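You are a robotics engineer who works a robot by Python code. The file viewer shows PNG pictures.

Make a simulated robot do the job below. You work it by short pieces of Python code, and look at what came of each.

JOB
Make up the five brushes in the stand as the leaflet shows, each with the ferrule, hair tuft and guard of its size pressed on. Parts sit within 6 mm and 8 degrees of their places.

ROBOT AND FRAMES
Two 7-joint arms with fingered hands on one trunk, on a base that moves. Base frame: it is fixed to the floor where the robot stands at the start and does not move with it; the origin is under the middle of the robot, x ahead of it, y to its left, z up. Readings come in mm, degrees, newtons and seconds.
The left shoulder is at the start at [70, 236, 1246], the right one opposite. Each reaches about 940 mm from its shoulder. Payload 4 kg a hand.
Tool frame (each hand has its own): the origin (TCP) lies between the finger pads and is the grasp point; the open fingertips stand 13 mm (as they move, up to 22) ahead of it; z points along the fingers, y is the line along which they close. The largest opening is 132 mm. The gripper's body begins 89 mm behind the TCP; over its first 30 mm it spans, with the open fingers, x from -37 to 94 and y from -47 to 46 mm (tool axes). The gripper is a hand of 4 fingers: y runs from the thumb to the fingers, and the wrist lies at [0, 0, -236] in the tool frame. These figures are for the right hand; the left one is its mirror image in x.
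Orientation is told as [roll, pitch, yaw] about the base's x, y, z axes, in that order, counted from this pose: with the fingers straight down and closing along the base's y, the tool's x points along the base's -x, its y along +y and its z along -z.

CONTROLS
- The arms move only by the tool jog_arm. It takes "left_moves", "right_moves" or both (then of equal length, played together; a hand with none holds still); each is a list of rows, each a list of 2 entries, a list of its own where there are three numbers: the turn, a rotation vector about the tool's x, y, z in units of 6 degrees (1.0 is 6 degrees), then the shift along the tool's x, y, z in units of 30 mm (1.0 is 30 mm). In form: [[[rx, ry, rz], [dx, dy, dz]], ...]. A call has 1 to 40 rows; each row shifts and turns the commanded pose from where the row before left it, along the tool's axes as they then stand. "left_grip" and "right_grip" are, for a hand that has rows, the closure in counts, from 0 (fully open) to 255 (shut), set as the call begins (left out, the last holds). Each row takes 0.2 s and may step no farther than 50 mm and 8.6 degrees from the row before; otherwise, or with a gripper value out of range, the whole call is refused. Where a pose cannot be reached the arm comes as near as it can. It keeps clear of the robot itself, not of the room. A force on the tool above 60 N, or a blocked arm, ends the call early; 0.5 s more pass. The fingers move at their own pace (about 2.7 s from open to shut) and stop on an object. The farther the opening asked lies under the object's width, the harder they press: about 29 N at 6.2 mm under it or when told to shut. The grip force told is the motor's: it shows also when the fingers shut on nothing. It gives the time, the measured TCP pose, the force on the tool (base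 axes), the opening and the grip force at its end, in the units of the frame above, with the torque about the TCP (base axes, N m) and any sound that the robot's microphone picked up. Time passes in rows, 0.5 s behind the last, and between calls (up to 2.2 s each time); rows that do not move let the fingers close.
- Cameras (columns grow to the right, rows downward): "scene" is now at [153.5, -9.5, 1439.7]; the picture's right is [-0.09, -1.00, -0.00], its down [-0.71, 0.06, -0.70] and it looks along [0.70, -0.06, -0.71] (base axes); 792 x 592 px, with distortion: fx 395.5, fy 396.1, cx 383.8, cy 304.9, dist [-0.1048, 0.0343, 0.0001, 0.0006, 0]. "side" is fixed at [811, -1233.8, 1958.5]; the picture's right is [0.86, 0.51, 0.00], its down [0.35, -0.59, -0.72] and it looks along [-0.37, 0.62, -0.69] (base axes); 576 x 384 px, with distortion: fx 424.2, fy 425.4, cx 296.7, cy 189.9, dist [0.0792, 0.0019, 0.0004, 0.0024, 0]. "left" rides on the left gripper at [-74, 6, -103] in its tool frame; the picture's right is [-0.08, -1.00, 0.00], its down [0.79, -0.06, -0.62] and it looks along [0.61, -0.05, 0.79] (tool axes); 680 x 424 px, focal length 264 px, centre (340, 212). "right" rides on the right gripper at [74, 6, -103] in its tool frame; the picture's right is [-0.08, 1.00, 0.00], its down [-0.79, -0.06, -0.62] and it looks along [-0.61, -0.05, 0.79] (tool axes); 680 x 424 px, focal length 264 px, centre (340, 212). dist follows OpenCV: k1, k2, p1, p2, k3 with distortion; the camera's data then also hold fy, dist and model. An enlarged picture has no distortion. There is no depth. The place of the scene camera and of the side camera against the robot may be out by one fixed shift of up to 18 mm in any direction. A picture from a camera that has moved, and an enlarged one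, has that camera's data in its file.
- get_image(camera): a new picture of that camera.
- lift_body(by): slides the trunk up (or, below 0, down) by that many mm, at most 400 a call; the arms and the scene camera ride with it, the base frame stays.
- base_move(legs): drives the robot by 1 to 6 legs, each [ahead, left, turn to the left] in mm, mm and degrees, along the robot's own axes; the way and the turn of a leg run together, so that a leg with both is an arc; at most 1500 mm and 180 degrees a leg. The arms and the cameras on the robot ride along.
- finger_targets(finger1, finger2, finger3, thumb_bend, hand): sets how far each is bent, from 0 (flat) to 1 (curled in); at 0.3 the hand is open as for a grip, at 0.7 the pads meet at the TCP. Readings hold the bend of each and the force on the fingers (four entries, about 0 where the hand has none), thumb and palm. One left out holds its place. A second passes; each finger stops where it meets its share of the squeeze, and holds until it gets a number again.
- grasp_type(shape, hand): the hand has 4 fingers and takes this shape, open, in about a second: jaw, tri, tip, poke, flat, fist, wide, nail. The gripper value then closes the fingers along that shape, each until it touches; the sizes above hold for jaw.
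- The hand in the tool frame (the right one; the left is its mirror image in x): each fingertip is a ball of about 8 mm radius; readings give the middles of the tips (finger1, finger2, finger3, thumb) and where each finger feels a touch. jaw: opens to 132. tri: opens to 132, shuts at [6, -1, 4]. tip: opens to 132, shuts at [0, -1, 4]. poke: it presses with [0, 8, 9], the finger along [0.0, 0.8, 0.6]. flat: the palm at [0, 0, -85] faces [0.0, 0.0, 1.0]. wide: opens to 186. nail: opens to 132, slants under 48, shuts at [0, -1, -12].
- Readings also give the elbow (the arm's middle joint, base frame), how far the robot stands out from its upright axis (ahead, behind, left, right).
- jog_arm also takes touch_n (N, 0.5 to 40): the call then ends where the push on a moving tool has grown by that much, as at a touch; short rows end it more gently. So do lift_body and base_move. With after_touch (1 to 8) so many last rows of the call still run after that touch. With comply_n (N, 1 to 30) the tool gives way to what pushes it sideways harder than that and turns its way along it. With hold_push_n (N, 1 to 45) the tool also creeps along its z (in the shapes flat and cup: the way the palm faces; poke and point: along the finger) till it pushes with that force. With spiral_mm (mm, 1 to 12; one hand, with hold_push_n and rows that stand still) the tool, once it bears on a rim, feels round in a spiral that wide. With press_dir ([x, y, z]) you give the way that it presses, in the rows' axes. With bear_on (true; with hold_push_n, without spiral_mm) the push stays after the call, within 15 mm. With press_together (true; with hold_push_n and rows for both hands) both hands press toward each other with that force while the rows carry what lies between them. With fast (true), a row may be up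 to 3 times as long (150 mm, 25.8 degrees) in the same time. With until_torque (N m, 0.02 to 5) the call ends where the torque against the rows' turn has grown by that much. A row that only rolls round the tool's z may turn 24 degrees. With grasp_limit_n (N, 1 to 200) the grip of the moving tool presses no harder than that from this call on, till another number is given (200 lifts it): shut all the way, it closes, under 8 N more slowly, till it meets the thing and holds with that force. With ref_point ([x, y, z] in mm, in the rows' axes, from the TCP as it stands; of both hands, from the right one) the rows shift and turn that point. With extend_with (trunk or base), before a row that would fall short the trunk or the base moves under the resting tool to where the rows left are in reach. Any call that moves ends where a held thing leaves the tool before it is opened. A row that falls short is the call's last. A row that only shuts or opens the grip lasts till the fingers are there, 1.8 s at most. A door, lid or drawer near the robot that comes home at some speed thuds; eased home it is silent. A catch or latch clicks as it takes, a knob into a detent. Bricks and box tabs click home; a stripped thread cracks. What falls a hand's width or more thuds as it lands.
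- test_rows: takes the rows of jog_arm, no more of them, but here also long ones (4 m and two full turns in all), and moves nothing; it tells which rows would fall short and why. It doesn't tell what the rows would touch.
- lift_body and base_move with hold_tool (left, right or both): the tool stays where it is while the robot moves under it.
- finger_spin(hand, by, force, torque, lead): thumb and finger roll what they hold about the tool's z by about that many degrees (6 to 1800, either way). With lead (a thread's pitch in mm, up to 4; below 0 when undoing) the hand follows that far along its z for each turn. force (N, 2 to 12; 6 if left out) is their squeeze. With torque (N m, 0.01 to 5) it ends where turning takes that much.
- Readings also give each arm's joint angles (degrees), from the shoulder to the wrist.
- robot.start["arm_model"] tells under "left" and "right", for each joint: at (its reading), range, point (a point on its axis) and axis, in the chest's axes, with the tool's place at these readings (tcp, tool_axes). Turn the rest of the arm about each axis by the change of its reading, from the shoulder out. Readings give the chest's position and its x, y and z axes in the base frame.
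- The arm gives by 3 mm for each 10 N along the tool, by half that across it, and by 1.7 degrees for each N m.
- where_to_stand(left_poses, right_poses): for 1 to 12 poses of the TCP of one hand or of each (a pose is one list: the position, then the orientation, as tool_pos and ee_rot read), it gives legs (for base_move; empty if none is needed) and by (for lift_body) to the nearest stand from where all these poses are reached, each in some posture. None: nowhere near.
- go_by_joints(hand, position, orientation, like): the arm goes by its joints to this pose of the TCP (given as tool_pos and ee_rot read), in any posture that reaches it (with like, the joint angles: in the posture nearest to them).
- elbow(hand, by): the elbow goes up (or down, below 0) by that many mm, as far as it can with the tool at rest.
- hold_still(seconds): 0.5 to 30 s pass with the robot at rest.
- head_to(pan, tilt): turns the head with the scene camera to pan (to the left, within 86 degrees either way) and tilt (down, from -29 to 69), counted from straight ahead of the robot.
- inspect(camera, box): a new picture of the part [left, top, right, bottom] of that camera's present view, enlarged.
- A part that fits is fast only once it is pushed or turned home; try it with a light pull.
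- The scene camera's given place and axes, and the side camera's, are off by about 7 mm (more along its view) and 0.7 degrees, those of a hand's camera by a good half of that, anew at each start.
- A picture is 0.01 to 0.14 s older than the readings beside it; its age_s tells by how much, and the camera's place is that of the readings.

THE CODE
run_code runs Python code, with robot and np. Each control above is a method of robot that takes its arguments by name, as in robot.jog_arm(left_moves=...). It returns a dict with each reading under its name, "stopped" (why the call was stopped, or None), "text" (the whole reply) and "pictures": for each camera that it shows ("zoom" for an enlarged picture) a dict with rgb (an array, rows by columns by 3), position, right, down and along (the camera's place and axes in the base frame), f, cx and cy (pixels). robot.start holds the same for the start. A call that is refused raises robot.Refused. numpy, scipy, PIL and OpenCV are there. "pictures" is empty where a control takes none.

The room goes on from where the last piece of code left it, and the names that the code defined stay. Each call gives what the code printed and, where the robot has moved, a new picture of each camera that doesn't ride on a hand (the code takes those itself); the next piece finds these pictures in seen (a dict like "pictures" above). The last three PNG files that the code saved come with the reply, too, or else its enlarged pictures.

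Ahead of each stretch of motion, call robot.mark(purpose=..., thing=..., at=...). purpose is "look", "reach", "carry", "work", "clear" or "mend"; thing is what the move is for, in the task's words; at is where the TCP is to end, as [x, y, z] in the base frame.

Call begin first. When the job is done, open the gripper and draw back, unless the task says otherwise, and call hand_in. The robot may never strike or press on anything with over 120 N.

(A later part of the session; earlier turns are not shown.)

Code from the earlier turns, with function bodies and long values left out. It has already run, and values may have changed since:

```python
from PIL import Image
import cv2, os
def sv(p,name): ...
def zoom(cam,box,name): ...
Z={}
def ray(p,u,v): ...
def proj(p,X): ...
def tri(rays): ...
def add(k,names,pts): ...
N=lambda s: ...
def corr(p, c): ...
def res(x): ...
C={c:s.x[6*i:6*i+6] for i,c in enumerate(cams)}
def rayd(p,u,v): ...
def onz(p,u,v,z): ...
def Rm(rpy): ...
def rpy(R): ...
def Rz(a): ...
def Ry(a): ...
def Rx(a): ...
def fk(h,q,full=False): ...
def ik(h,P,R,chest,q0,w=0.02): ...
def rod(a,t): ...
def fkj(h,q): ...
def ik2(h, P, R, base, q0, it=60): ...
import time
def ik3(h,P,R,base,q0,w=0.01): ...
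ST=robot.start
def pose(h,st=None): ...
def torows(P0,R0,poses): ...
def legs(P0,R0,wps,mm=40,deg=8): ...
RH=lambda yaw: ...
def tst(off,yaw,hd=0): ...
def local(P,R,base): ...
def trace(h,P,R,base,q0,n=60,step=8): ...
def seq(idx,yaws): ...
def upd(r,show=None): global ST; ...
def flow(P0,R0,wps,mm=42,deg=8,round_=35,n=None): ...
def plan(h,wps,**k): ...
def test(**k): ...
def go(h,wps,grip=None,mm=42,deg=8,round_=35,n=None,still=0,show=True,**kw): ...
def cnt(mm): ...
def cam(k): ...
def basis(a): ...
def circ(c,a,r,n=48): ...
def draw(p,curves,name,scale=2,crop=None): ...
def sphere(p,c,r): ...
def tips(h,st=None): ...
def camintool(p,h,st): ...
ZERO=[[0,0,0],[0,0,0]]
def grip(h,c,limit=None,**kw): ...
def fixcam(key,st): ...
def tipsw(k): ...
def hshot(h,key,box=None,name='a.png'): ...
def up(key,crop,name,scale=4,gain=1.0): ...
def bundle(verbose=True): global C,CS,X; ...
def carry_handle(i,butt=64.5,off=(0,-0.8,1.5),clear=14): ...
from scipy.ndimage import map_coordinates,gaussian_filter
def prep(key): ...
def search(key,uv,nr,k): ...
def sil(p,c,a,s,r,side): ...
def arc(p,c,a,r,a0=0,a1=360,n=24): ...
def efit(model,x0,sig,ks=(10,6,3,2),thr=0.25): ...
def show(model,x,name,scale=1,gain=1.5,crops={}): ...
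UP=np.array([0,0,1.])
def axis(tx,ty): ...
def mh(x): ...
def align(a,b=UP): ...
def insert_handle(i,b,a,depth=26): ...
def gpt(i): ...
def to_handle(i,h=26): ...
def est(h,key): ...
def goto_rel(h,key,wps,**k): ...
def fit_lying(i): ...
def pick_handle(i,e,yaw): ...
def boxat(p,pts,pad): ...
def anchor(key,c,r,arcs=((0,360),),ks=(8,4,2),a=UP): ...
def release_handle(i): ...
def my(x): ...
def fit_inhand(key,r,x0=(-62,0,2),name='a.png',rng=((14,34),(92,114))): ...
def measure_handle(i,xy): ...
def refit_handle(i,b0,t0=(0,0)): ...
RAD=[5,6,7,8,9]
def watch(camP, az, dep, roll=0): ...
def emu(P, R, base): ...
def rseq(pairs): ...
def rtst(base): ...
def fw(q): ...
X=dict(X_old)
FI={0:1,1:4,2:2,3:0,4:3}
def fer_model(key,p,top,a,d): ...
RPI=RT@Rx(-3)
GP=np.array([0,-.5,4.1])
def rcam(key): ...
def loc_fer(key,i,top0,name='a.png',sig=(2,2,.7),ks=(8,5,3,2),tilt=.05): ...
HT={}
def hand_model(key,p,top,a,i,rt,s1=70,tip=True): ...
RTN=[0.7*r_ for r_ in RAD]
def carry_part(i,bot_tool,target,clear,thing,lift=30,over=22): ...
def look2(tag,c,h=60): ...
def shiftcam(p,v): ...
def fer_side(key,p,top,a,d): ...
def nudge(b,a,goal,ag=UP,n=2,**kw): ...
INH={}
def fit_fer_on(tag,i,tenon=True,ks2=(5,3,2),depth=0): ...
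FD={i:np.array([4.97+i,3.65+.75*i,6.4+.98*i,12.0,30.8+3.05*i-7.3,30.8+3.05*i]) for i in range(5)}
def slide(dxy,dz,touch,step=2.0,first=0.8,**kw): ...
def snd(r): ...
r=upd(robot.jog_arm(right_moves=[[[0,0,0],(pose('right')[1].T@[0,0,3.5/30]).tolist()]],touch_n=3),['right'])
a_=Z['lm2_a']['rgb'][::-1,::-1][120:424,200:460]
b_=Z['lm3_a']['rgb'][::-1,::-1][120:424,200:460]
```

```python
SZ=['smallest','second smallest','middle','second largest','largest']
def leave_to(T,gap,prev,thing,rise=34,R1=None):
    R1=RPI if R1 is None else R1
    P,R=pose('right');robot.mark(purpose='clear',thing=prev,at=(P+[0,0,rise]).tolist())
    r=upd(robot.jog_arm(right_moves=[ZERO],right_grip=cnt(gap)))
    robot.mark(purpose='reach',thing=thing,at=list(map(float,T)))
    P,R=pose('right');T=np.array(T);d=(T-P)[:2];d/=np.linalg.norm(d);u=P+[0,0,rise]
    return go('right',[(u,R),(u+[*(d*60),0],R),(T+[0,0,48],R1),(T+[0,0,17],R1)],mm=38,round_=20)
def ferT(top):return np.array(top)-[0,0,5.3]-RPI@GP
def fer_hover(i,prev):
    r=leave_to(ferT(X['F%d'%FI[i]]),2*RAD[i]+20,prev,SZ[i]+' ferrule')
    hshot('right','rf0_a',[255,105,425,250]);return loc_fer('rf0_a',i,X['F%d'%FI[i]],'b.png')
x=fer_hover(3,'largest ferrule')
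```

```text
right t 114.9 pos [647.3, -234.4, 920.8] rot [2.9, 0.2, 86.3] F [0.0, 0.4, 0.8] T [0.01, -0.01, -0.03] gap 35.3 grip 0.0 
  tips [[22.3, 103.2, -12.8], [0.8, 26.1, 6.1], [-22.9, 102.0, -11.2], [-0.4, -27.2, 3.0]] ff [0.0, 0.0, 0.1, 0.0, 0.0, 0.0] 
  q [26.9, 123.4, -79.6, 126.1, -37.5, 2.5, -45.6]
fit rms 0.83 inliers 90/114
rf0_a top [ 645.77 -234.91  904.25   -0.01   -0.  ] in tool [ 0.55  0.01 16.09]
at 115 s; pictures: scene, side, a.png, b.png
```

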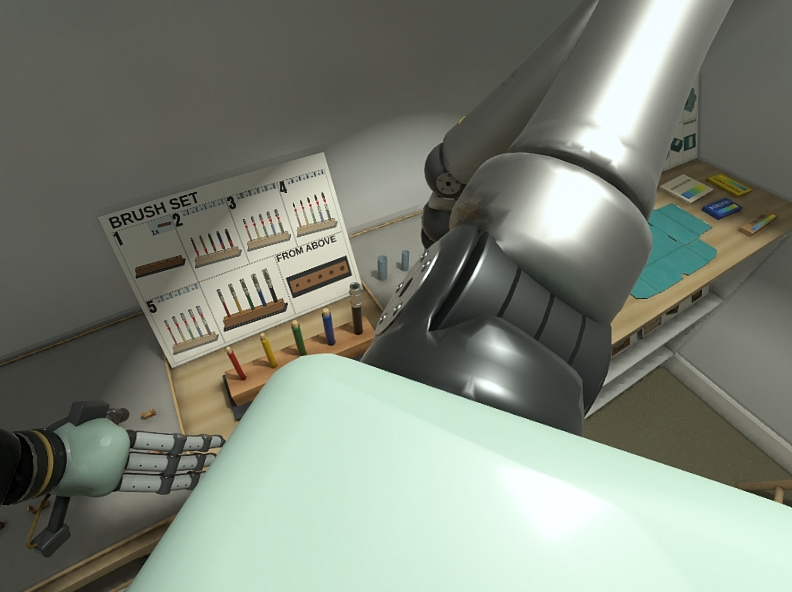

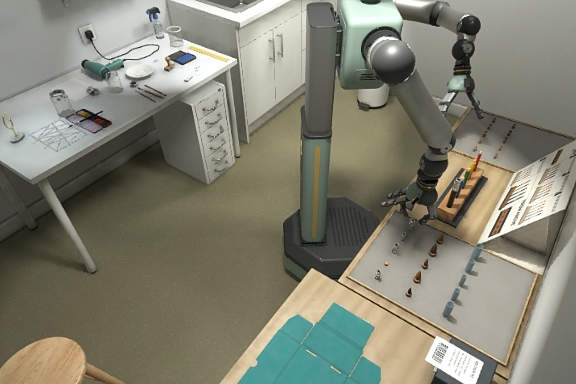

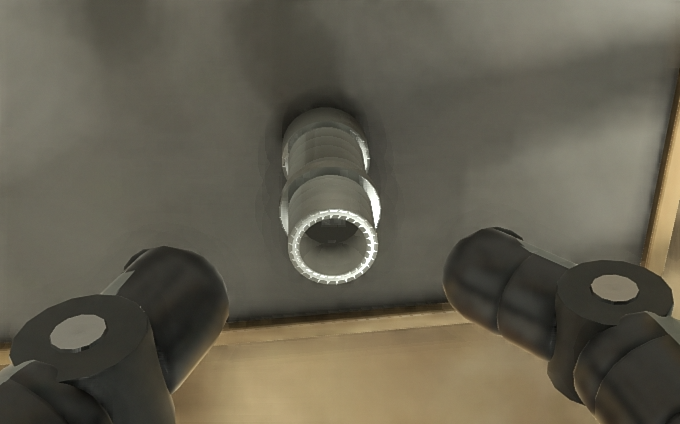

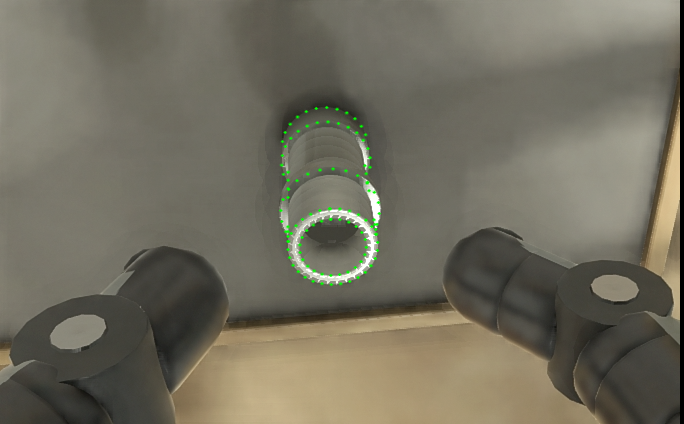

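```python
def fer_pick(i,x,force=12):
    T=ferT(x[:3])+RPI@[0.4,0,0]
    goto_rel('right','rf0_a',[(T,RPI)],mm=9)
    P,R=pose('right');hshot('right','rf1_a',[255,120,425,250]);P1,R1=est('right','rf1_a')
    x=loc_fer('rf1_a',i,P1+R1@[-.4,-.2,-1.2],'b.png',sig=(2,2,1.2),ks=(10,6,3,2));t=R1.T@(x[:3]-P1)
    if abs(t[0]+.4)>1.3 or abs(t[1])>1.6 or abs(t[2]+1.2)>1.8:print('NOT CENTRED');return None
    r=grip('right',255,force);print(r.get('right_touch'))
    hshot('right','rf2_a',[255,120,425,250]);P2,R2=est('right','rf2_a');x=loc_fer('rf2_a',i,P2+R2@t,'b.png',tilt=1.5,ks=(5,3,2))
    INH.update(top=R2.T@(x[:3]-P2),tilt=x[3:5]*.5);return x
x=fer_pick(3,x)
```

```text
right t 116.0 pos [646.1, -237.7, 905.2] rot [2.9, 0.2, 86.2] F [0.0, 0.3, 0.2] T [-0.02, -0.02, 0.02] gap 35.3 grip 0.1 
  tips [[22.3, 103.2, -12.8], [0.8, 26.1, 6.1], [-22.9, 102.0, -11.2], [-0.4, -27.2, 3.0]] ff [0.1, 0.1, 0.0, 0.1, 0.0, 0.0] 
  q [26.4, 121.0, -81.3, 124.5, -35.8, 1.0, -46.2]
fit rms 0.74 inliers 93/114
rf1_a top [ 646.01 -235.84  905.01   -0.01   -0.01] in tool [-1.73  0.57 -0.83]
NOT CENTRED
at 116 s; pictures: scene, side, a.png, b.png
```

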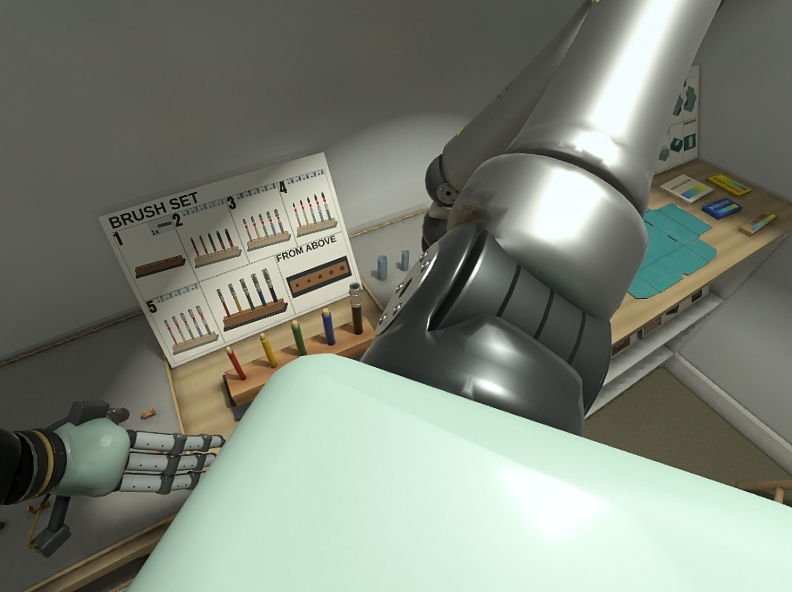

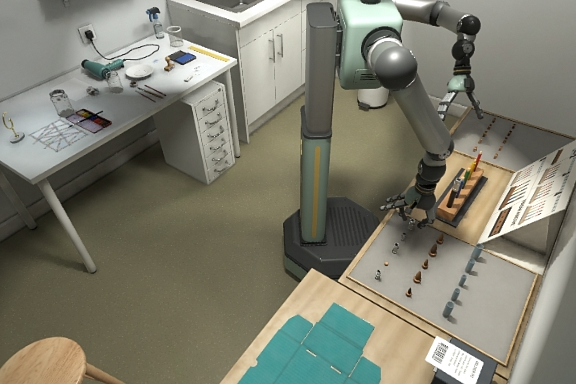

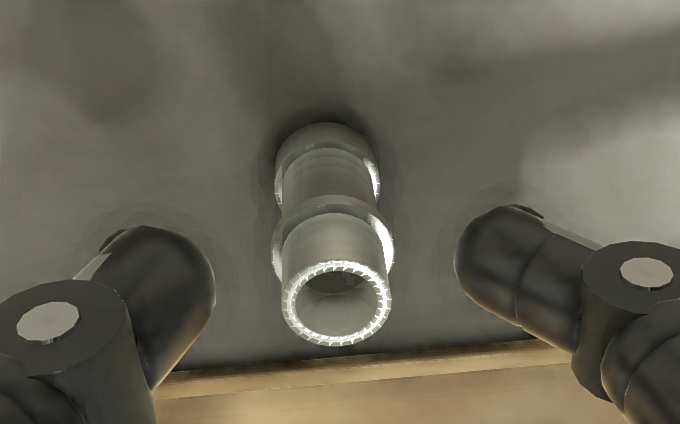

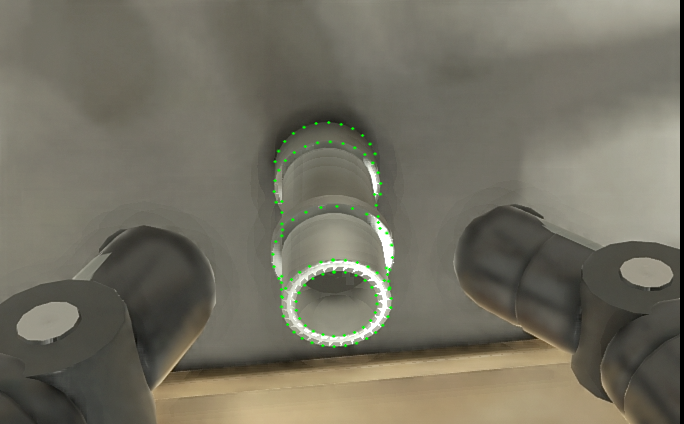

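```python
def close_on(shift,force):
    rows=[[[0,0,0],(np.array(shift)/30).tolist()],ZERO] if np.linalg.norm(shift)>.5 else [ZERO]
    r=upd(robot.jog_arm(right_moves=rows,right_grip=255,grasp_limit_n=force),['right']);print(r.get('right_touch'));return r
def fer_close(i,t,force=12):
    sh=np.array([t[0]+.6,t[1]+.1,0])*.8
    close_on(sh,force)
    hshot('right','rf2_a',[255,120,425,250]);P2,R2=est('right','rf2_a');x=loc_fer('rf2_a',i,P2+R2@(t-sh),'b.png',tilt=1.5,ks=(7,5,3,2))
    INH.update(top=R2.T@(x[:3]-P2),tilt=x[3:5]*.5);return x
x=fer_close(3,np.array([-1.73,.57,-.83]))
```

```text
right t 116.9 pos [644.9, -235.6, 903.6] rot [2.9, 0.2, 86.2] F [-0.1, -0.1, -0.4] T [0.0, -0.02, 0.03] gap 17.4 grip 0.1 
  tips [[22.3, 103.2, -12.8], [-0.2, 15.8, 6.3], [-22.9, 102.0, -11.2], [0.2, -18.2, 2.4]] ff [0.1, 0.1, 0.1, 0.0, 0.0, 0.0] 
  q [26.4, 120.9, -81.1, 124.7, -36.0, 0.8, -45.9]
None
fit rms 0.99 inliers 74/114
rf2_a top [ 646.84 -236.4   904.42    1.04   -0.58] in tool [ 0.54 -0.76 -1.09]
at 117 s; pictures: scene, side, a.png, b.png
```

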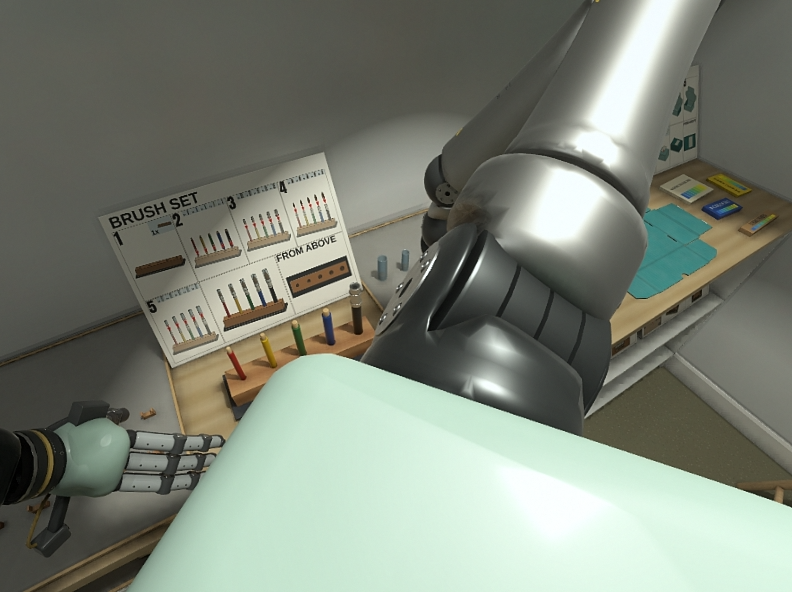

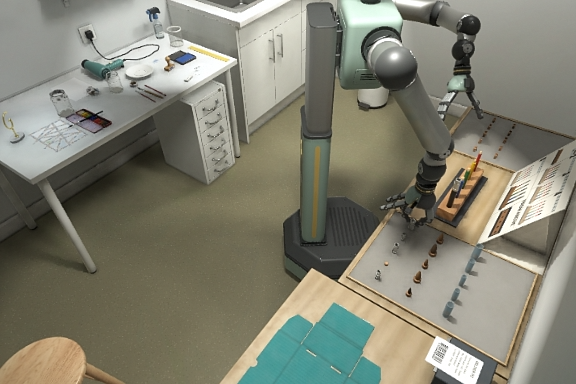

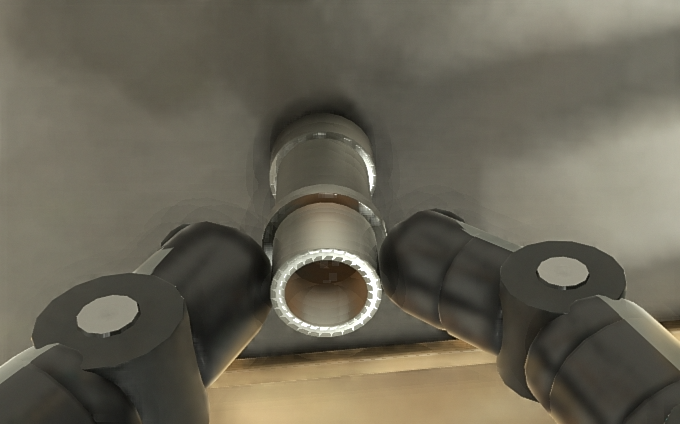

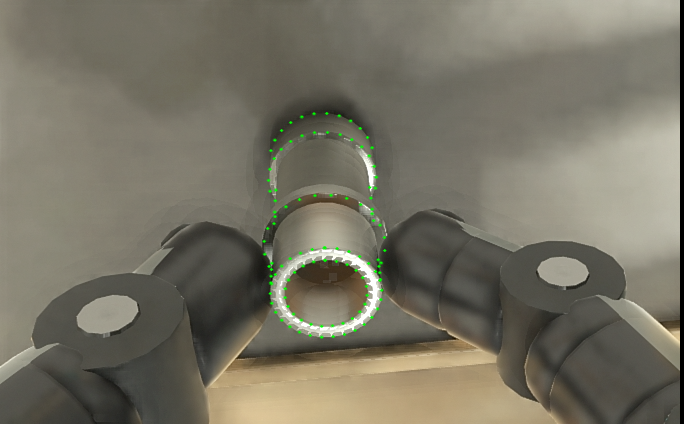

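```python
def held():
    f=ST['right_finger forces'];return f[1]>1.5 and f[4]>1.5
def fer_carry(i,clear=4):
    bt=INH['top']+RPI.T@(-FD[i][5]*UP)
    r=carry_part(i,bt,HT[i],clear,SZ[i]+' ferrule');print(r.get('right_touch'))
    look2('m0',HT[i]);return fit_fer_on('m0',i,ks2=(7,5,3,2))
r=upd(robot.jog_arm(right_moves=[ZERO]),['right']);print(r.get('right_touch'))
if held():
    hshot('right','rf2_a',[255,120,425,250]);P2,R2=est('right','rf2_a');x=loc_fer('rf2_a',3,P2+R2@INH['top'],'c.png',tilt=1.5,ks=(5,3,2))
    INH.update(top=R2.T@(x[:3]-P2),tilt=x[3:5]*.5)
    f=fer_carry(3,5)
```

```text
right t 117.7 pos [644.7, -235.6, 903.6] rot [2.9, 0.2, 86.2] F [-0.3, 0.4, 0.0] T [0.02, 0.0, -0.01] gap 12.3 grip 5.3 
  tips [[23.0, 95.6, -5.4], [0.4, 10.9, 4.9], [-23.1, 96.0, -6.9], [-0.4, -16.6, 2.2]] ff [0.0, 9.6, 0.0, 0.0, 8.3, 0.0] 
  q [26.4, 120.9, -81.1, 124.7, -36.0, 0.8, -45.9]
[None, [2.5, 5.8, 4.7], None, [2.5, -10.0, 2.9]]
fit rms 1.02 inliers 53/114
rf2_a top [ 646.64 -235.78  904.26    0.44    0.09] in tool [-0.08 -0.74 -0.93]
right t 120.3 pos [735.2, -58.1, 1041.5] rot [3.1, -0.2, 85.9] F [-0.6, 0.7, 0.8] T [0.03, 0.01, 0.03] gap 12.4 grip 5.1 
  tips [[23.1, 79.6, 3.9], [0.4, 12.3, 4.9], [-22.7, 80.2, 3.0], [-0.4, -16.6, 2.2]] ff [0.0, 4.3, 0.0, 0.0, 4.2, 0.0] 
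  q [5.7, 115.8, -17.1, 128.4, -66.1, 16.4, -15.7]
[None, [1.9, 6.8, 4.8], None, [2.5, -8.7, 4.1]]
fit rms 0.75 inliers 63/79
fit rms 0.75 inliers 153/197
handle top [733.2  -55.23 996.61] lean [0.13 0.34] | bottom - top [ 3.44 -4.36  6.77] tilt [-1.64  1.31] | in tool [ 0.41 -0.35 -0.92 -1.71  1.51] cam [ 0.13 -0.96  1.15  0.29 -0.84]
at 120 s; pictures: scene, side, c.png, b.png, a.png
```

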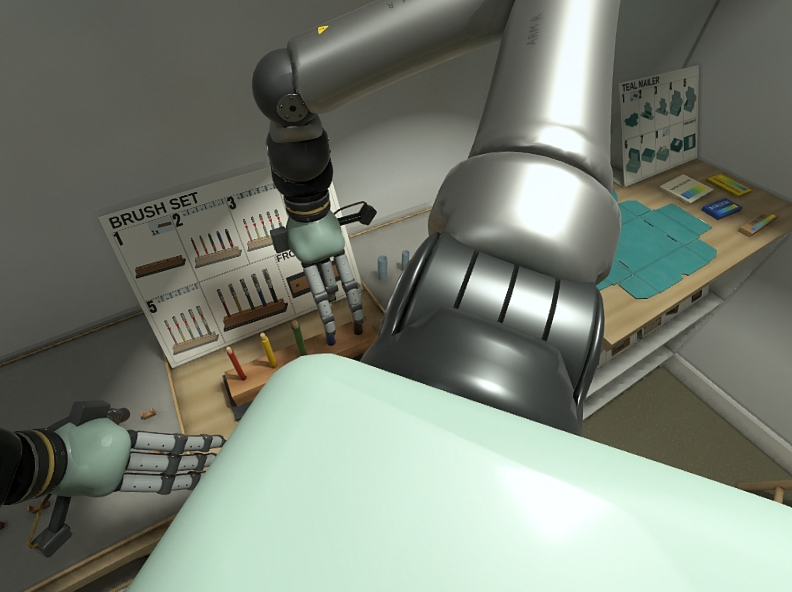

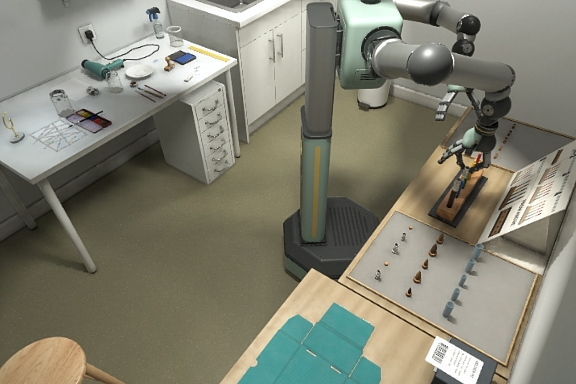

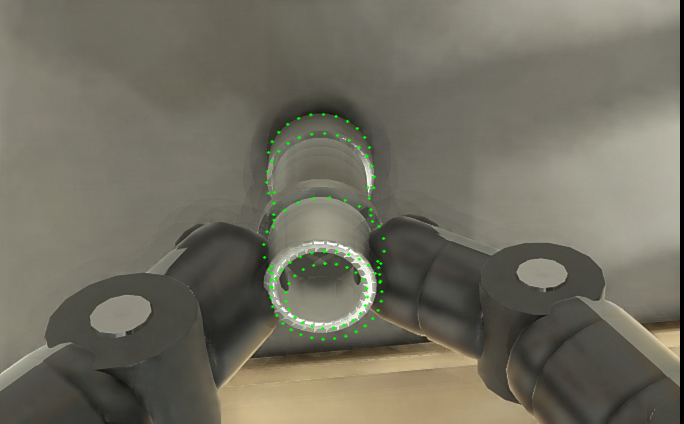

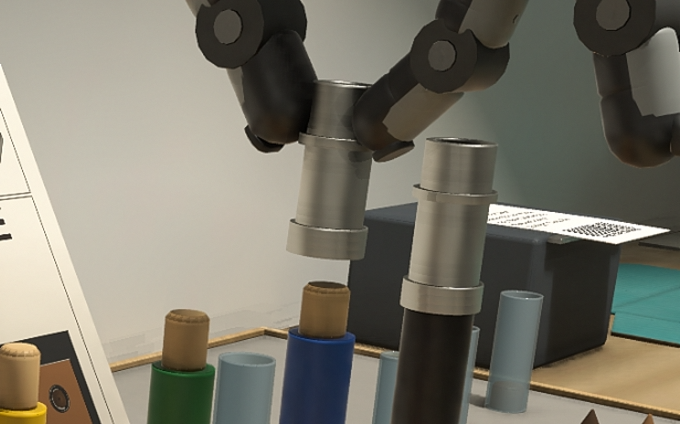

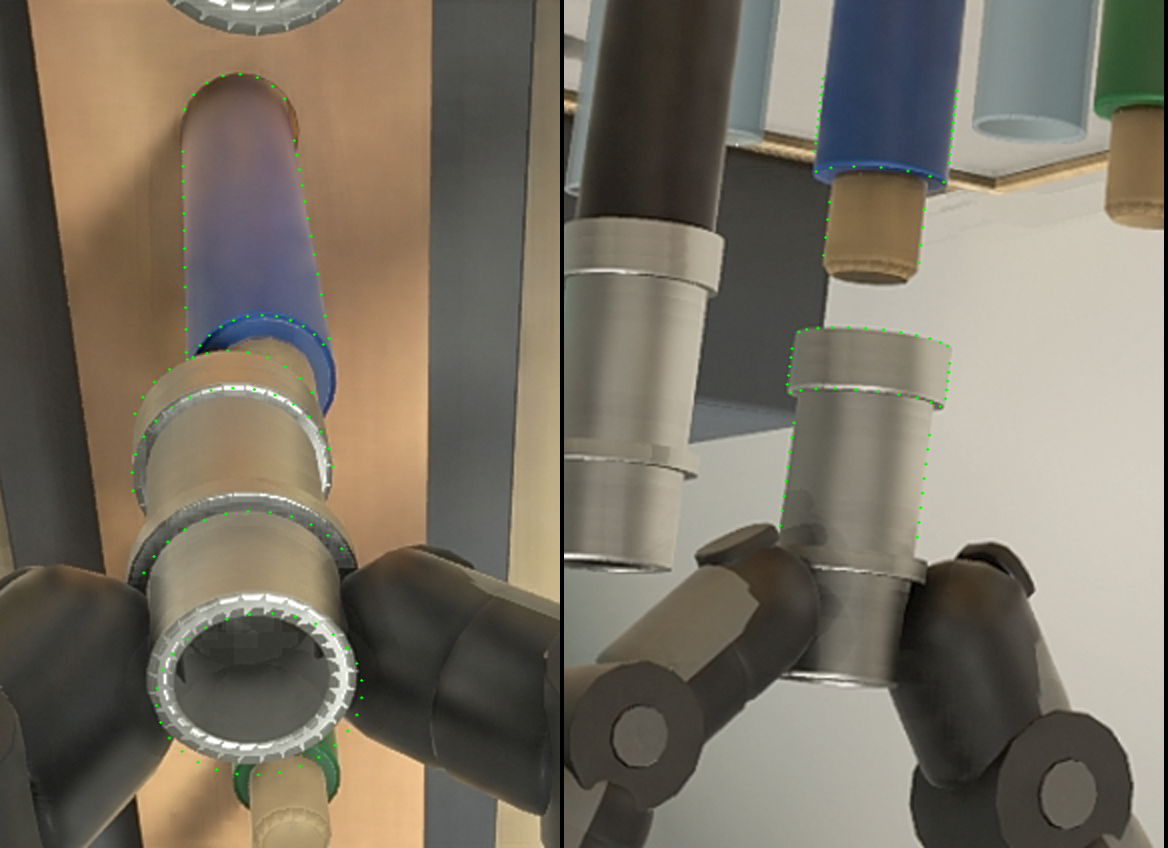

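```python
def grads(key):
    p=Z[key]
    if 'gx' not in p:
        g=gaussian_filter(np.sqrt(p['rgb'].astype(np.float32)+4),(1.3,1.3,0));p['gy'],p['gx']=np.gradient(g,axis=(0,1))
    return p['gx'],p['gy']
def score(M,cap=.35):
    s=0
    for key,p,c in M:
        gx,gy=grads(key);uv=proj(p,c)-.5;tg=np.gradient(uv,axis=0);tg/=np.linalg.norm(tg,axis=1)[:,None]+1e-9
        u=np.clip(np.round(uv[:,0]).astype(int),0,gx.shape[1]-1);v=np.clip(np.round(uv[:,1]).astype(int),0,gx.shape[0]-1)
        d=np.linalg.norm(gx[v,u]*tg[:,1:2]-gy[v,u]*tg[:,0:1],axis=1);s+=np.minimum(d,cap).sum()/cap
    return s
def coarse(m,x,idx,sd,n=500,rounds=4):
    x=np.array(x,float);sd=np.array(sd,float);rng=np.random.default_rng(1);pool=[(score(m(x)),x)]
    for k in range(rounds):
        pool.sort(key=lambda t:-t[0]);top=pool[:8]
        for j in range(n if k==0 else n//3):
            y=(x if k==0 else top[j%len(top)][1]).copy();y[idx]+=rng.normal(size=len(idx))*sd*.45**k;pool.append((score(m(y)),y))
    return max(pool,key=lambda t:t[0])[1]
def fit_fer_on(tag,i,tenon=True,depth=0,sd=(1,.6,.4,1.2,2.5)):
    kr,kl='r%s_a'%tag,'l%s_a'%tag;cr=rcam(kr);cl=corr(Z[kl],C['l']+CS['lw0']);H=X['H%d'%i];d=FD[i]
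    P,R=est('right',kr)
    def m(x,part=1,handle=1,left=1):
        ht=x[:3];ah=ht-(H-[0,0,14]);ah/=np.linalg.norm(ah)
        top=P+x[8:11]+R@x[3:6];a=R@RPI.T@axis(*x[6:8]);b=top-d[5]*a
        c1=shiftcam(cr,x[8:11]);c2=shiftcam(cl,cl['right']*x[11]+cl['down']*x[12]);M=[]
        if handle:
            for sd in(1,-1):M+=[(kr,c1,sil(c1,ht,ah,-np.linspace(24+2*depth,84,12),RAD[i],sd))]
            if tenon:M+=[(kr,c1,arc(c1,ht-12*ah,ah,RAD[i],-50,50,10))]
            M+=[(kr,c1,arc(c1,H,UP,RAD[i]+.4,-60,60,8))]
            M+=hand_model(kl,c2,ht,ah,i,RTN[i],24,False) if tenon else [(kl,c2,sil(c2,ht,ah,-np.linspace(15,24,8),RAD[i],sd)) for sd in(1,-1)]
        if part:
            M+=[(kr,c1,arc(c1,top,a,d[0],0,360,30)),(kr,c1,arc(c1,top,a,d[1],110,250,10)),(kr,c1,arc(c1,top-d[3]*a,a,d[2],-60,60,12)),(kr,c1,arc(c1,top-d[3]*a,a,d[0],-60,60,12)),(kr,c1,arc(c1,top-d[4]*a,a,d[2],-90,90,16)),(kr,c1,arc(c1,top-d[4]*a,a,d[0],-60,60,10)),(kr,c1,arc(c1,b,a,d[2],-65,65,12))]
            if left:M+=fer_side(kl,c2,top,a,d)
        return M
    sg=[1.2,1.2,.2,.7,.7,.7,2,2,1,1,.7,.7,.7]
    x=np.array([*HT[i],*INH['top'],*INH['tilt'],-.1,-1,1.2,0,0])
    x=coarse(lambda x:m(x,1,0,0),x,[3,4,5,6,7],sd)
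    x=efit(lambda x:m(x,0),x,sg,ks=(9,6,3))
    x=efit(m,x,sg,ks=(4,3,2))
    show(m,x,'a.png',2,1.3,{kr:[200,0,480,424],kl:[200,0,500,424]})
    ah=x[:3]-(H-[0,0,14]);ah/=np.linalg.norm(ah);a=R@RPI.T@axis(*x[6:8]);b=P+x[8:11]+R@x[3:6]-d[5]*a
    INH['top']=x[3:6];INH['tilt']=x[6:8];HT[i]=np.array([x[0],x[1],HT[i][2]])
    print('handle top',x[:3],'lean',np.degrees(ah[:2]),'| bottom - top',b-x[:3],'tilt',np.degrees(a[:2]),'| in tool',x[3:8],'cam',x[8:])
    o=pose('right')[0]-P-x[8:11]
    return dict(b=b+o,a=a,t=x[:3]+o,at=ah)
t0=time.time();f=fit_fer_on('m0',3);print(time.time()-t0)
```

```text
fit rms 0.76 inliers 61/77
fit rms 0.68 inliers 189/227
handle top [733.   -55.55 996.62] lean [0.03 0.17] | bottom - top [ 3.36 -3.88  6.5 ] tilt [-0.91 -1.64] | in tool [ 2.51 -0.76 -1.65 -0.97 -1.44] cam [ 0.07 -0.72  0.21 -0.01 -0.78]
3.754438877105713
at 120 s; pictures: a.png
```

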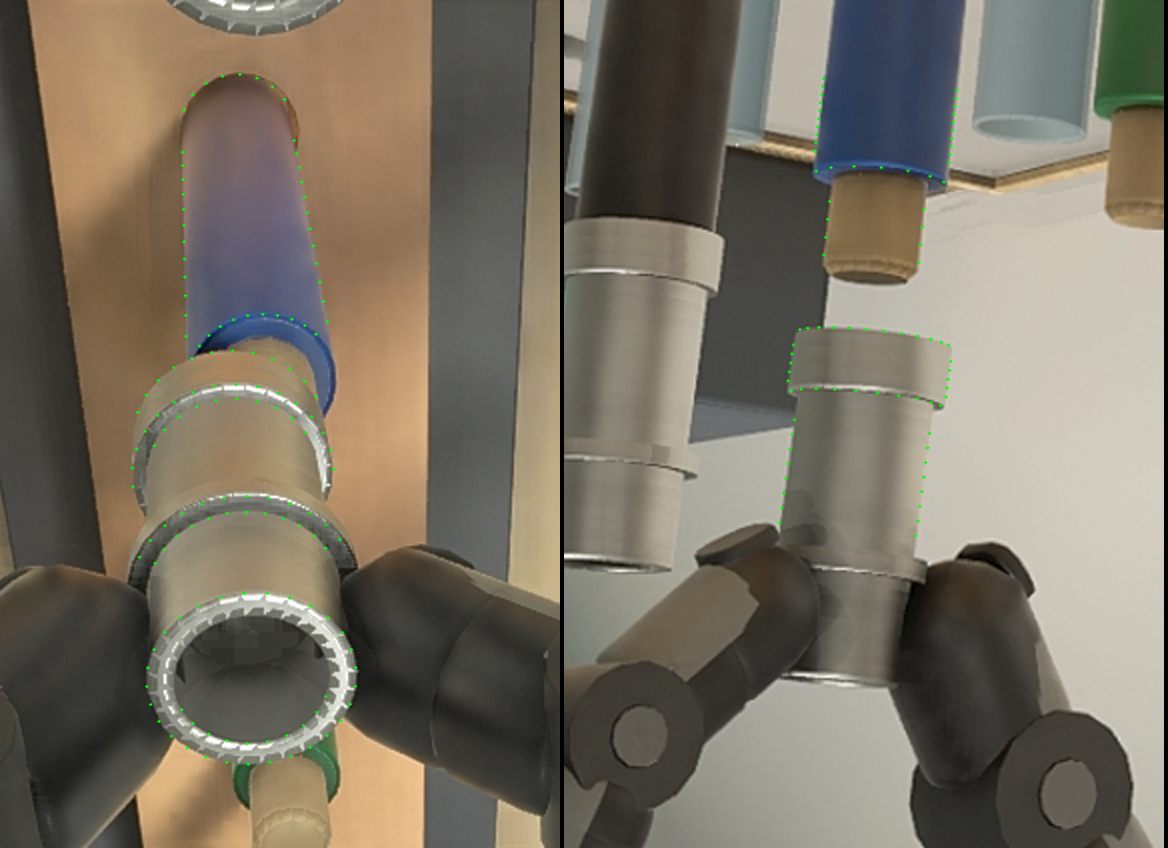

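```python
def approach(f,h=2.0,back=0.7,n=2):
    e=(f['b']-f['t'])*[1,1,0];L=np.linalg.norm(e);keep=e/L*min(L,back) if L>0 else e
    ang=np.degrees(np.arccos(min(1,f['a']@UP)))
    return nudge(f['b'],f['a'] if ang>.6 else UP,f['t']+keep+[0,0,h],n=n)
r=approach(f);print(r.get('right_touch'))
look2('m1',HT[3]);f=fit_fer_on('m1',3,sd=(.5,.3,.3,.6,1))
```

```text
right t 121.3 pos [732.1, -53.1, 1038.5] rot [4.0, 1.4, 85.8] F [0.1, 0.4, 0.3] T [0.0, -0.02, -0.03] gap 12.4 grip 5.1 
  tips [[23.1, 79.6, 3.9], [0.4, 12.3, 4.9], [-22.7, 80.2, 3.0], [-0.4, -16.6, 2.2]] ff [0.0, 4.3, 0.1, 0.0, 4.2, 0.1] 
  q [0.5, 115.4, -12.2, 128.0, -67.6, 16.5, -14.3]
[None, [2.2, 5.9, 4.8], None, [3.6, -8.2, 3.7]]
fit rms 0.78 inliers 66/77
fit rms 0.66 inliers 194/227
handle top [732.7  -56.   996.62] lean [-0.14 -0.07] | bottom - top [-0.07 -0.64  3.11] tilt [ 0.16 -0.09] | in tool [ 2.48 -0.75 -1.56 -1.01 -1.42] cam [-0.3  -1.18 -0.05 -0.58 -0.26]
at 121 s; pictures: scene, side, b.png, a.png
```

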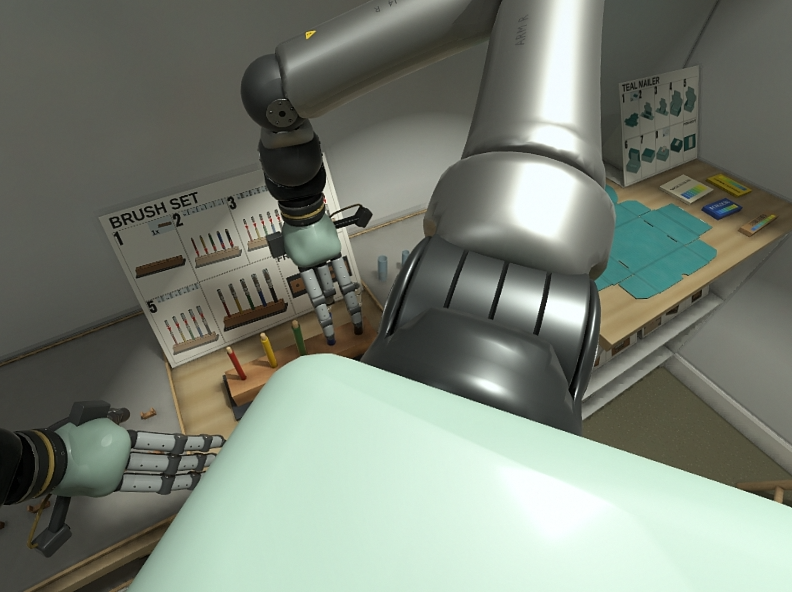

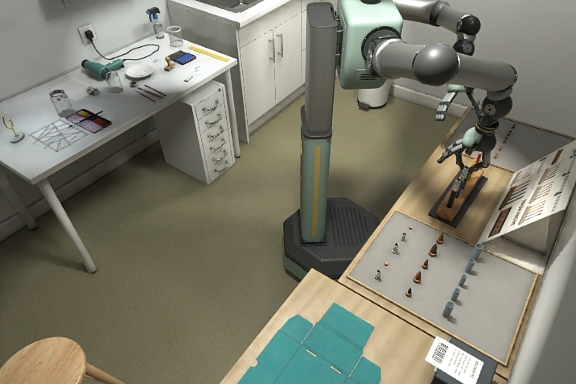

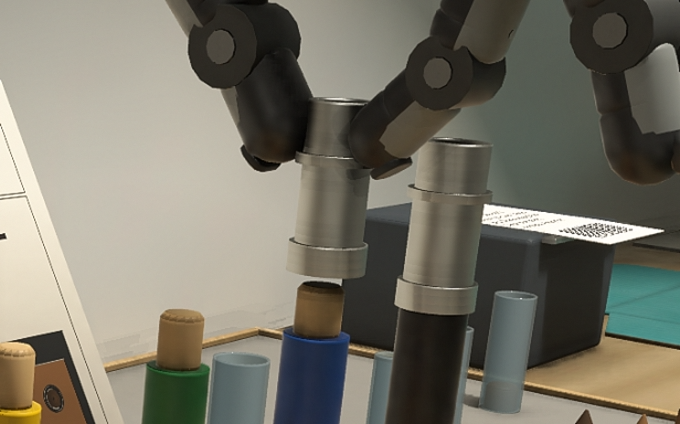

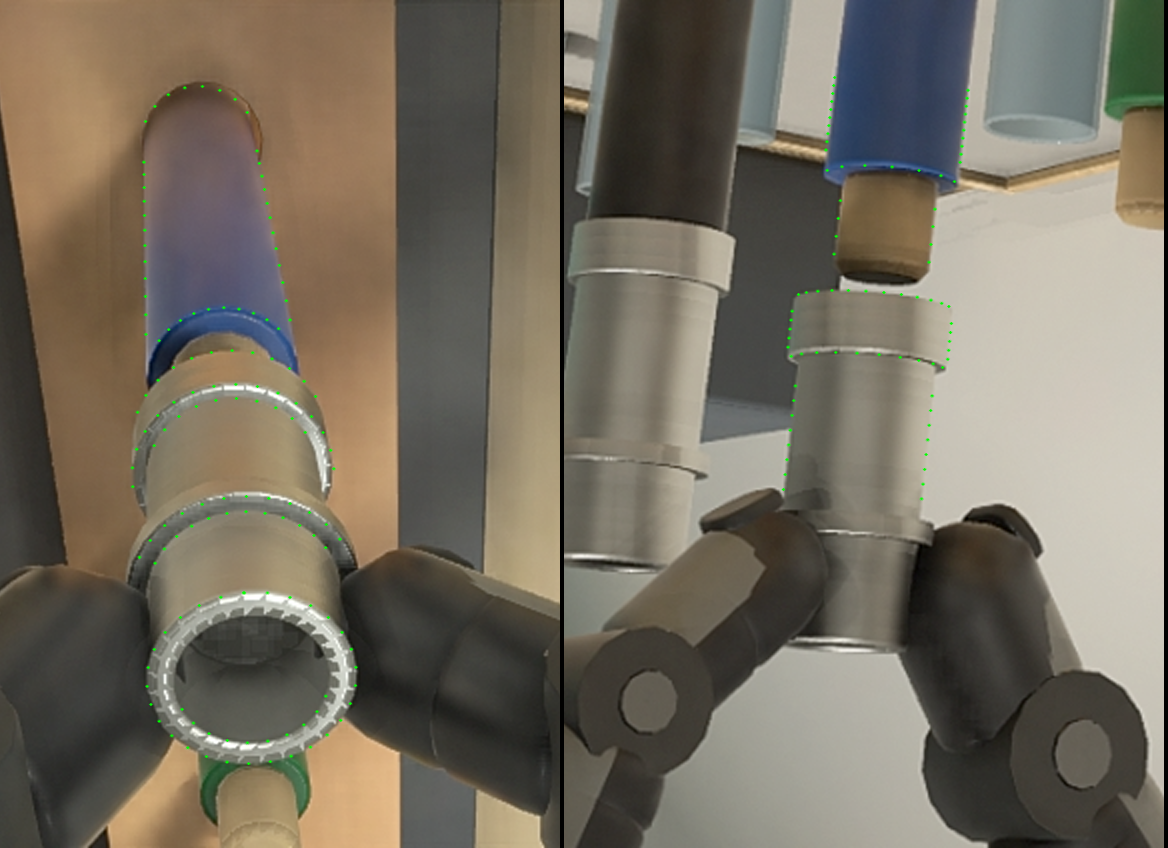

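```python
def press(f,depth,thing,touch=4.5,gain=.6,extra=2.0):
    e=f['t']-f['b'];robot.mark(purpose='work',thing=thing,at=(pose('right')[0]+e-[0,0,depth]).tolist())
    return slide(e[:2]*gain,-e[2]+depth+extra,touch,first=min(1.0,max(.3,-e[2]/2)))
r=press(f,12,'second largest ferrule')
look2('m2',HT[3])
```

```text
right t 123.8 pos [732.5, -52.7, 1022.6] rot [4.0, 1.4, 85.9] F [0.8, -0.4, 3.8] T [0.0, 0.03, -0.01] gap 12.3 grip 10.9 
  tips [[23.1, 79.6, 3.9], [0.3, 10.8, 5.2], [-22.7, 80.2, 3.0], [-0.4, -16.6, 2.2]] ff [0.1, 6.6, 0.0, 0.1, 6.5, 0.0] 
  q [-1.6, 114.0, -12.6, 127.6, -66.7, 14.1, -14.5]
went [  0.4   0.4 -15.9] [None, [2.3, 6.3, 6.0], None, [2.2, -8.3, 3.7]] ['heard: snap']
at 124 s; pictures: scene, side, a.png, b.png
```

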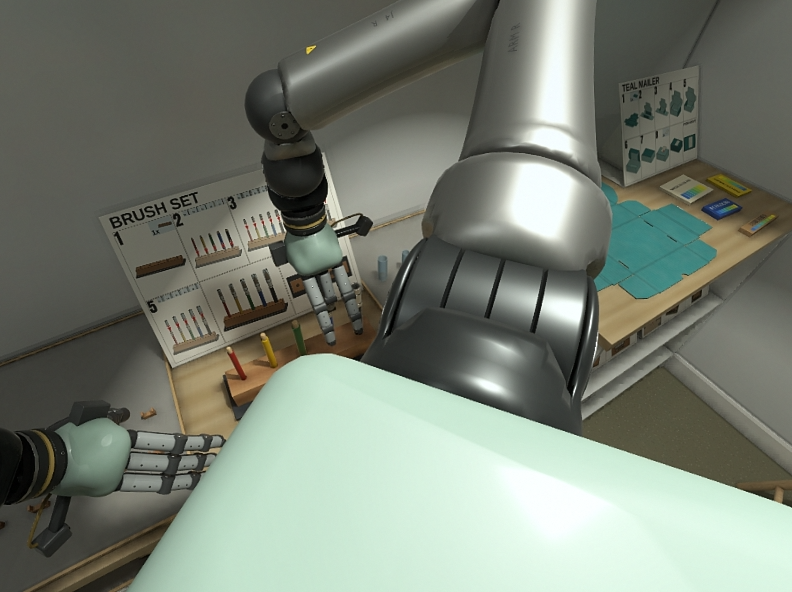

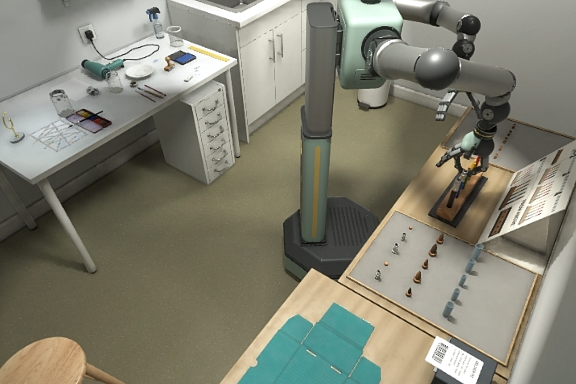

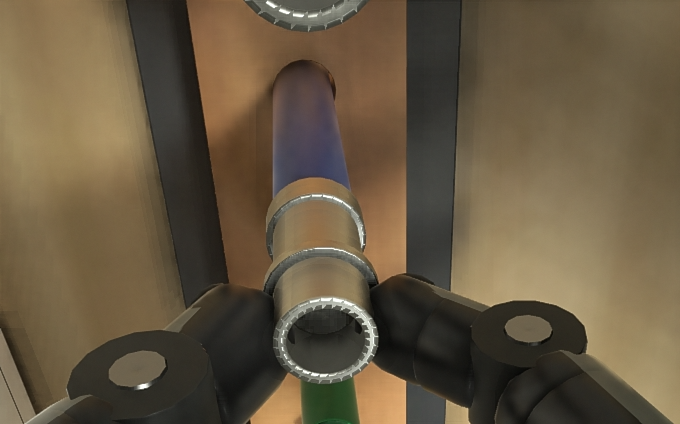

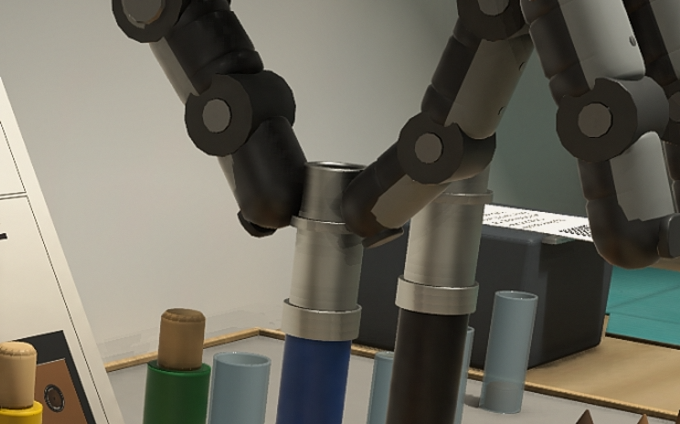

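```python
TOPZ={i:996.5 for i in range(5)}
for i in(3,4):TOPZ[i]=984.5+FD[i][5]
def tallest(i):return max(TOPZ[j] for j in range(i,5))
def leave_to(T,gap,prev,thing,frm,hover=17,R1=None):
    R1=RPI if R1 is None else R1
    P,R=pose('right');zs=max(P[2]+26,tallest(frm)+13+16);u=np.array([P[0],P[1],zs]);T=np.array(T)
    robot.mark(purpose='clear',thing=prev,at=u.tolist())
    r=upd(robot.jog_arm(right_moves=[ZERO],right_grip=cnt(gap)))
    robot.mark(purpose='reach',thing=thing,at=list(map(float,T)))
    s=max(.15,(-160-u[1])/(T[1]-u[1]));v=u+(T-u)*s;v[2]=zs
    return go('right',[(u+[0,0,4],R),(v,R),(T+[0,0,hover+36],R1),(T+[0,0,hover],R1)],mm=38,round_=20)
def carry_part(i,bot_tool,target,clear,thing,lift=45,R1=None):
    R1=RPI if R1 is None else R1
    P,R=pose('right');T=np.array(target)+[0,0,clear]-R1@bot_tool;L=T[2]-target[2]-clear
    robot.mark(purpose='carry',thing=thing,at=(T-[0,0,clear+12]).tolist())
    zs=max(T[2]+22,tallest(i)+L+14);u=np.array([T[0],T[1],zs]);s=min(.8,(-165-P[1])/(T[1]-P[1]));v=P+(T-P)*s;v[2]=zs
    return go('right',[(P+[0,0,lift],R),(v,R1),(u,R1),(T,R1)],mm=36,round_=20)
XB=-0.9
def ferT(top):return np.array(top)-[0,0,5.3]-RPI@(GP+[XB,0,0])
def loc_fer(key,i,top0,name='a.png',sd=(1.5,1.5,.6),tilt=.05):
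    p=rcam(key);d=FD[i]
    def m(x):
        top=x[:3];a=axis(*x[3:5])
        return [(key,p,arc(p,top,a,d[0],0,360,30)),(key,p,arc(p,top,a,d[1],110,250,10)),(key,p,arc(p,top-d[3]*a,a,d[2],-70,70,12)),(key,p,arc(p,top-d[3]*a,a,d[0],-60,60,12)),(key,p,arc(p,top-d[4]*a,a,d[2],-90,90,16)),(key,p,arc(p,top-d[4]*a,a,d[0],-60,60,10)),(key,p,arc(p,top-d[5]*a,a,d[2],-65,65,12))]
    x=coarse(m,[*top0,0,0],[0,1,2,3,4],[*sd,tilt,tilt])
    x=efit(m,x,[1,1,.5,tilt,tilt],ks=(4,3,2));show(m,x,name,1,1.2)
    P,R=est('right',key);print(key,'top',x,'in tool',R.T@(x[:3]-P));return x
def fer_hover(i,prev):
    r=leave_to(ferT(X['F%d'%FI[i]]),2*RAD[i]+20,SZ[prev]+' ferrule',SZ[i]+' ferrule',prev,hover=14)
    hshot('right','rf0_a',[255,105,425,250]);return loc_fer('rf0_a',i,X['F%d'%FI[i]]+[0,1,-.7],'b.png')
def fer_down(i,x):
    P,R=est('right','rf0_a');T=ferT(x[:3]);e=(T-P)*[1,1,0];L=np.linalg.norm(e);T=T-e/L*min(L,.6)
    goto_rel('right','rf0_a',[(T,R)],mm=8)
    hshot('right','rf1_a',[255,120,425,250]);P1,R1=est('right','rf1_a')
    x=loc_fer('rf1_a',i,P1+R1@[XB,-.2,-1.2],'b.png',sd=(1,1,.7));return R1.T@(x[:3]-P1)
def fer_close(i,t,force=9):
    r=grip('right',255,force);print(r.get('right_touch'))
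    hshot('right','rf2_a',[255,120,425,250]);P2,R2=est('right','rf2_a');x=loc_fer('rf2_a',i,P2+R2@t,'b.png',sd=(.7,.9,.4),tilt=1.2)
    INH.update(top=R2.T@(x[:3]-P2),tilt=x[3:5]*.7);return x
x=fer_hover(2,3);t=fer_down(2,x)
```

```text
right t 129.2 pos [633.0, -356.1, 912.9] rot [3.0, -0.1, 86.0] F [0.3, 0.1, -0.2] T [0.03, 0.03, 0.03] gap 36.4 grip 0.0 
  tips [[22.9, 101.7, -12.2], [-0.1, 25.4, 4.9], [-22.8, 102.7, -12.1], [0.0, -27.0, 2.3]] ff [0.0, 0.0, 0.0, 0.0, 0.0, 0.1] 
  q [33.4, 125.5, -96.0, 110.4, -31.6, 12.8, -62.6]
fit rms 0.80 inliers 78/102
rf0_a top [ 636.94 -355.79  902.49    0.02    0.02] in tool [-0.85 -4.57  9.99]
right t 130.1 pos [638.8, -357.9, 901.4] rot [3.0, -0.1, 86.0] F [-0.4, -0.7, 0.8] T [0.0, 0.0, 0.0] gap 36.4 grip 0.1 
  tips [[22.9, 101.7, -12.2], [-0.1, 25.4, 4.9], [-22.8, 102.7, -12.1], [0.0, -27.0, 2.3]] ff [0.1, 0.0, 0.0, 0.1, 0.0, 0.0] 
  q [33.4, 123.4, -96.5, 108.7, -31.1, 12.5, -62.4]
fit rms 0.76 inliers 81/102
rf1_a top [ 637.04 -355.8   902.4    -0.01   -0.04] in tool [-1.55  1.85 -1.37]
at 130 s; pictures: scene, side, a.png, b.png
```

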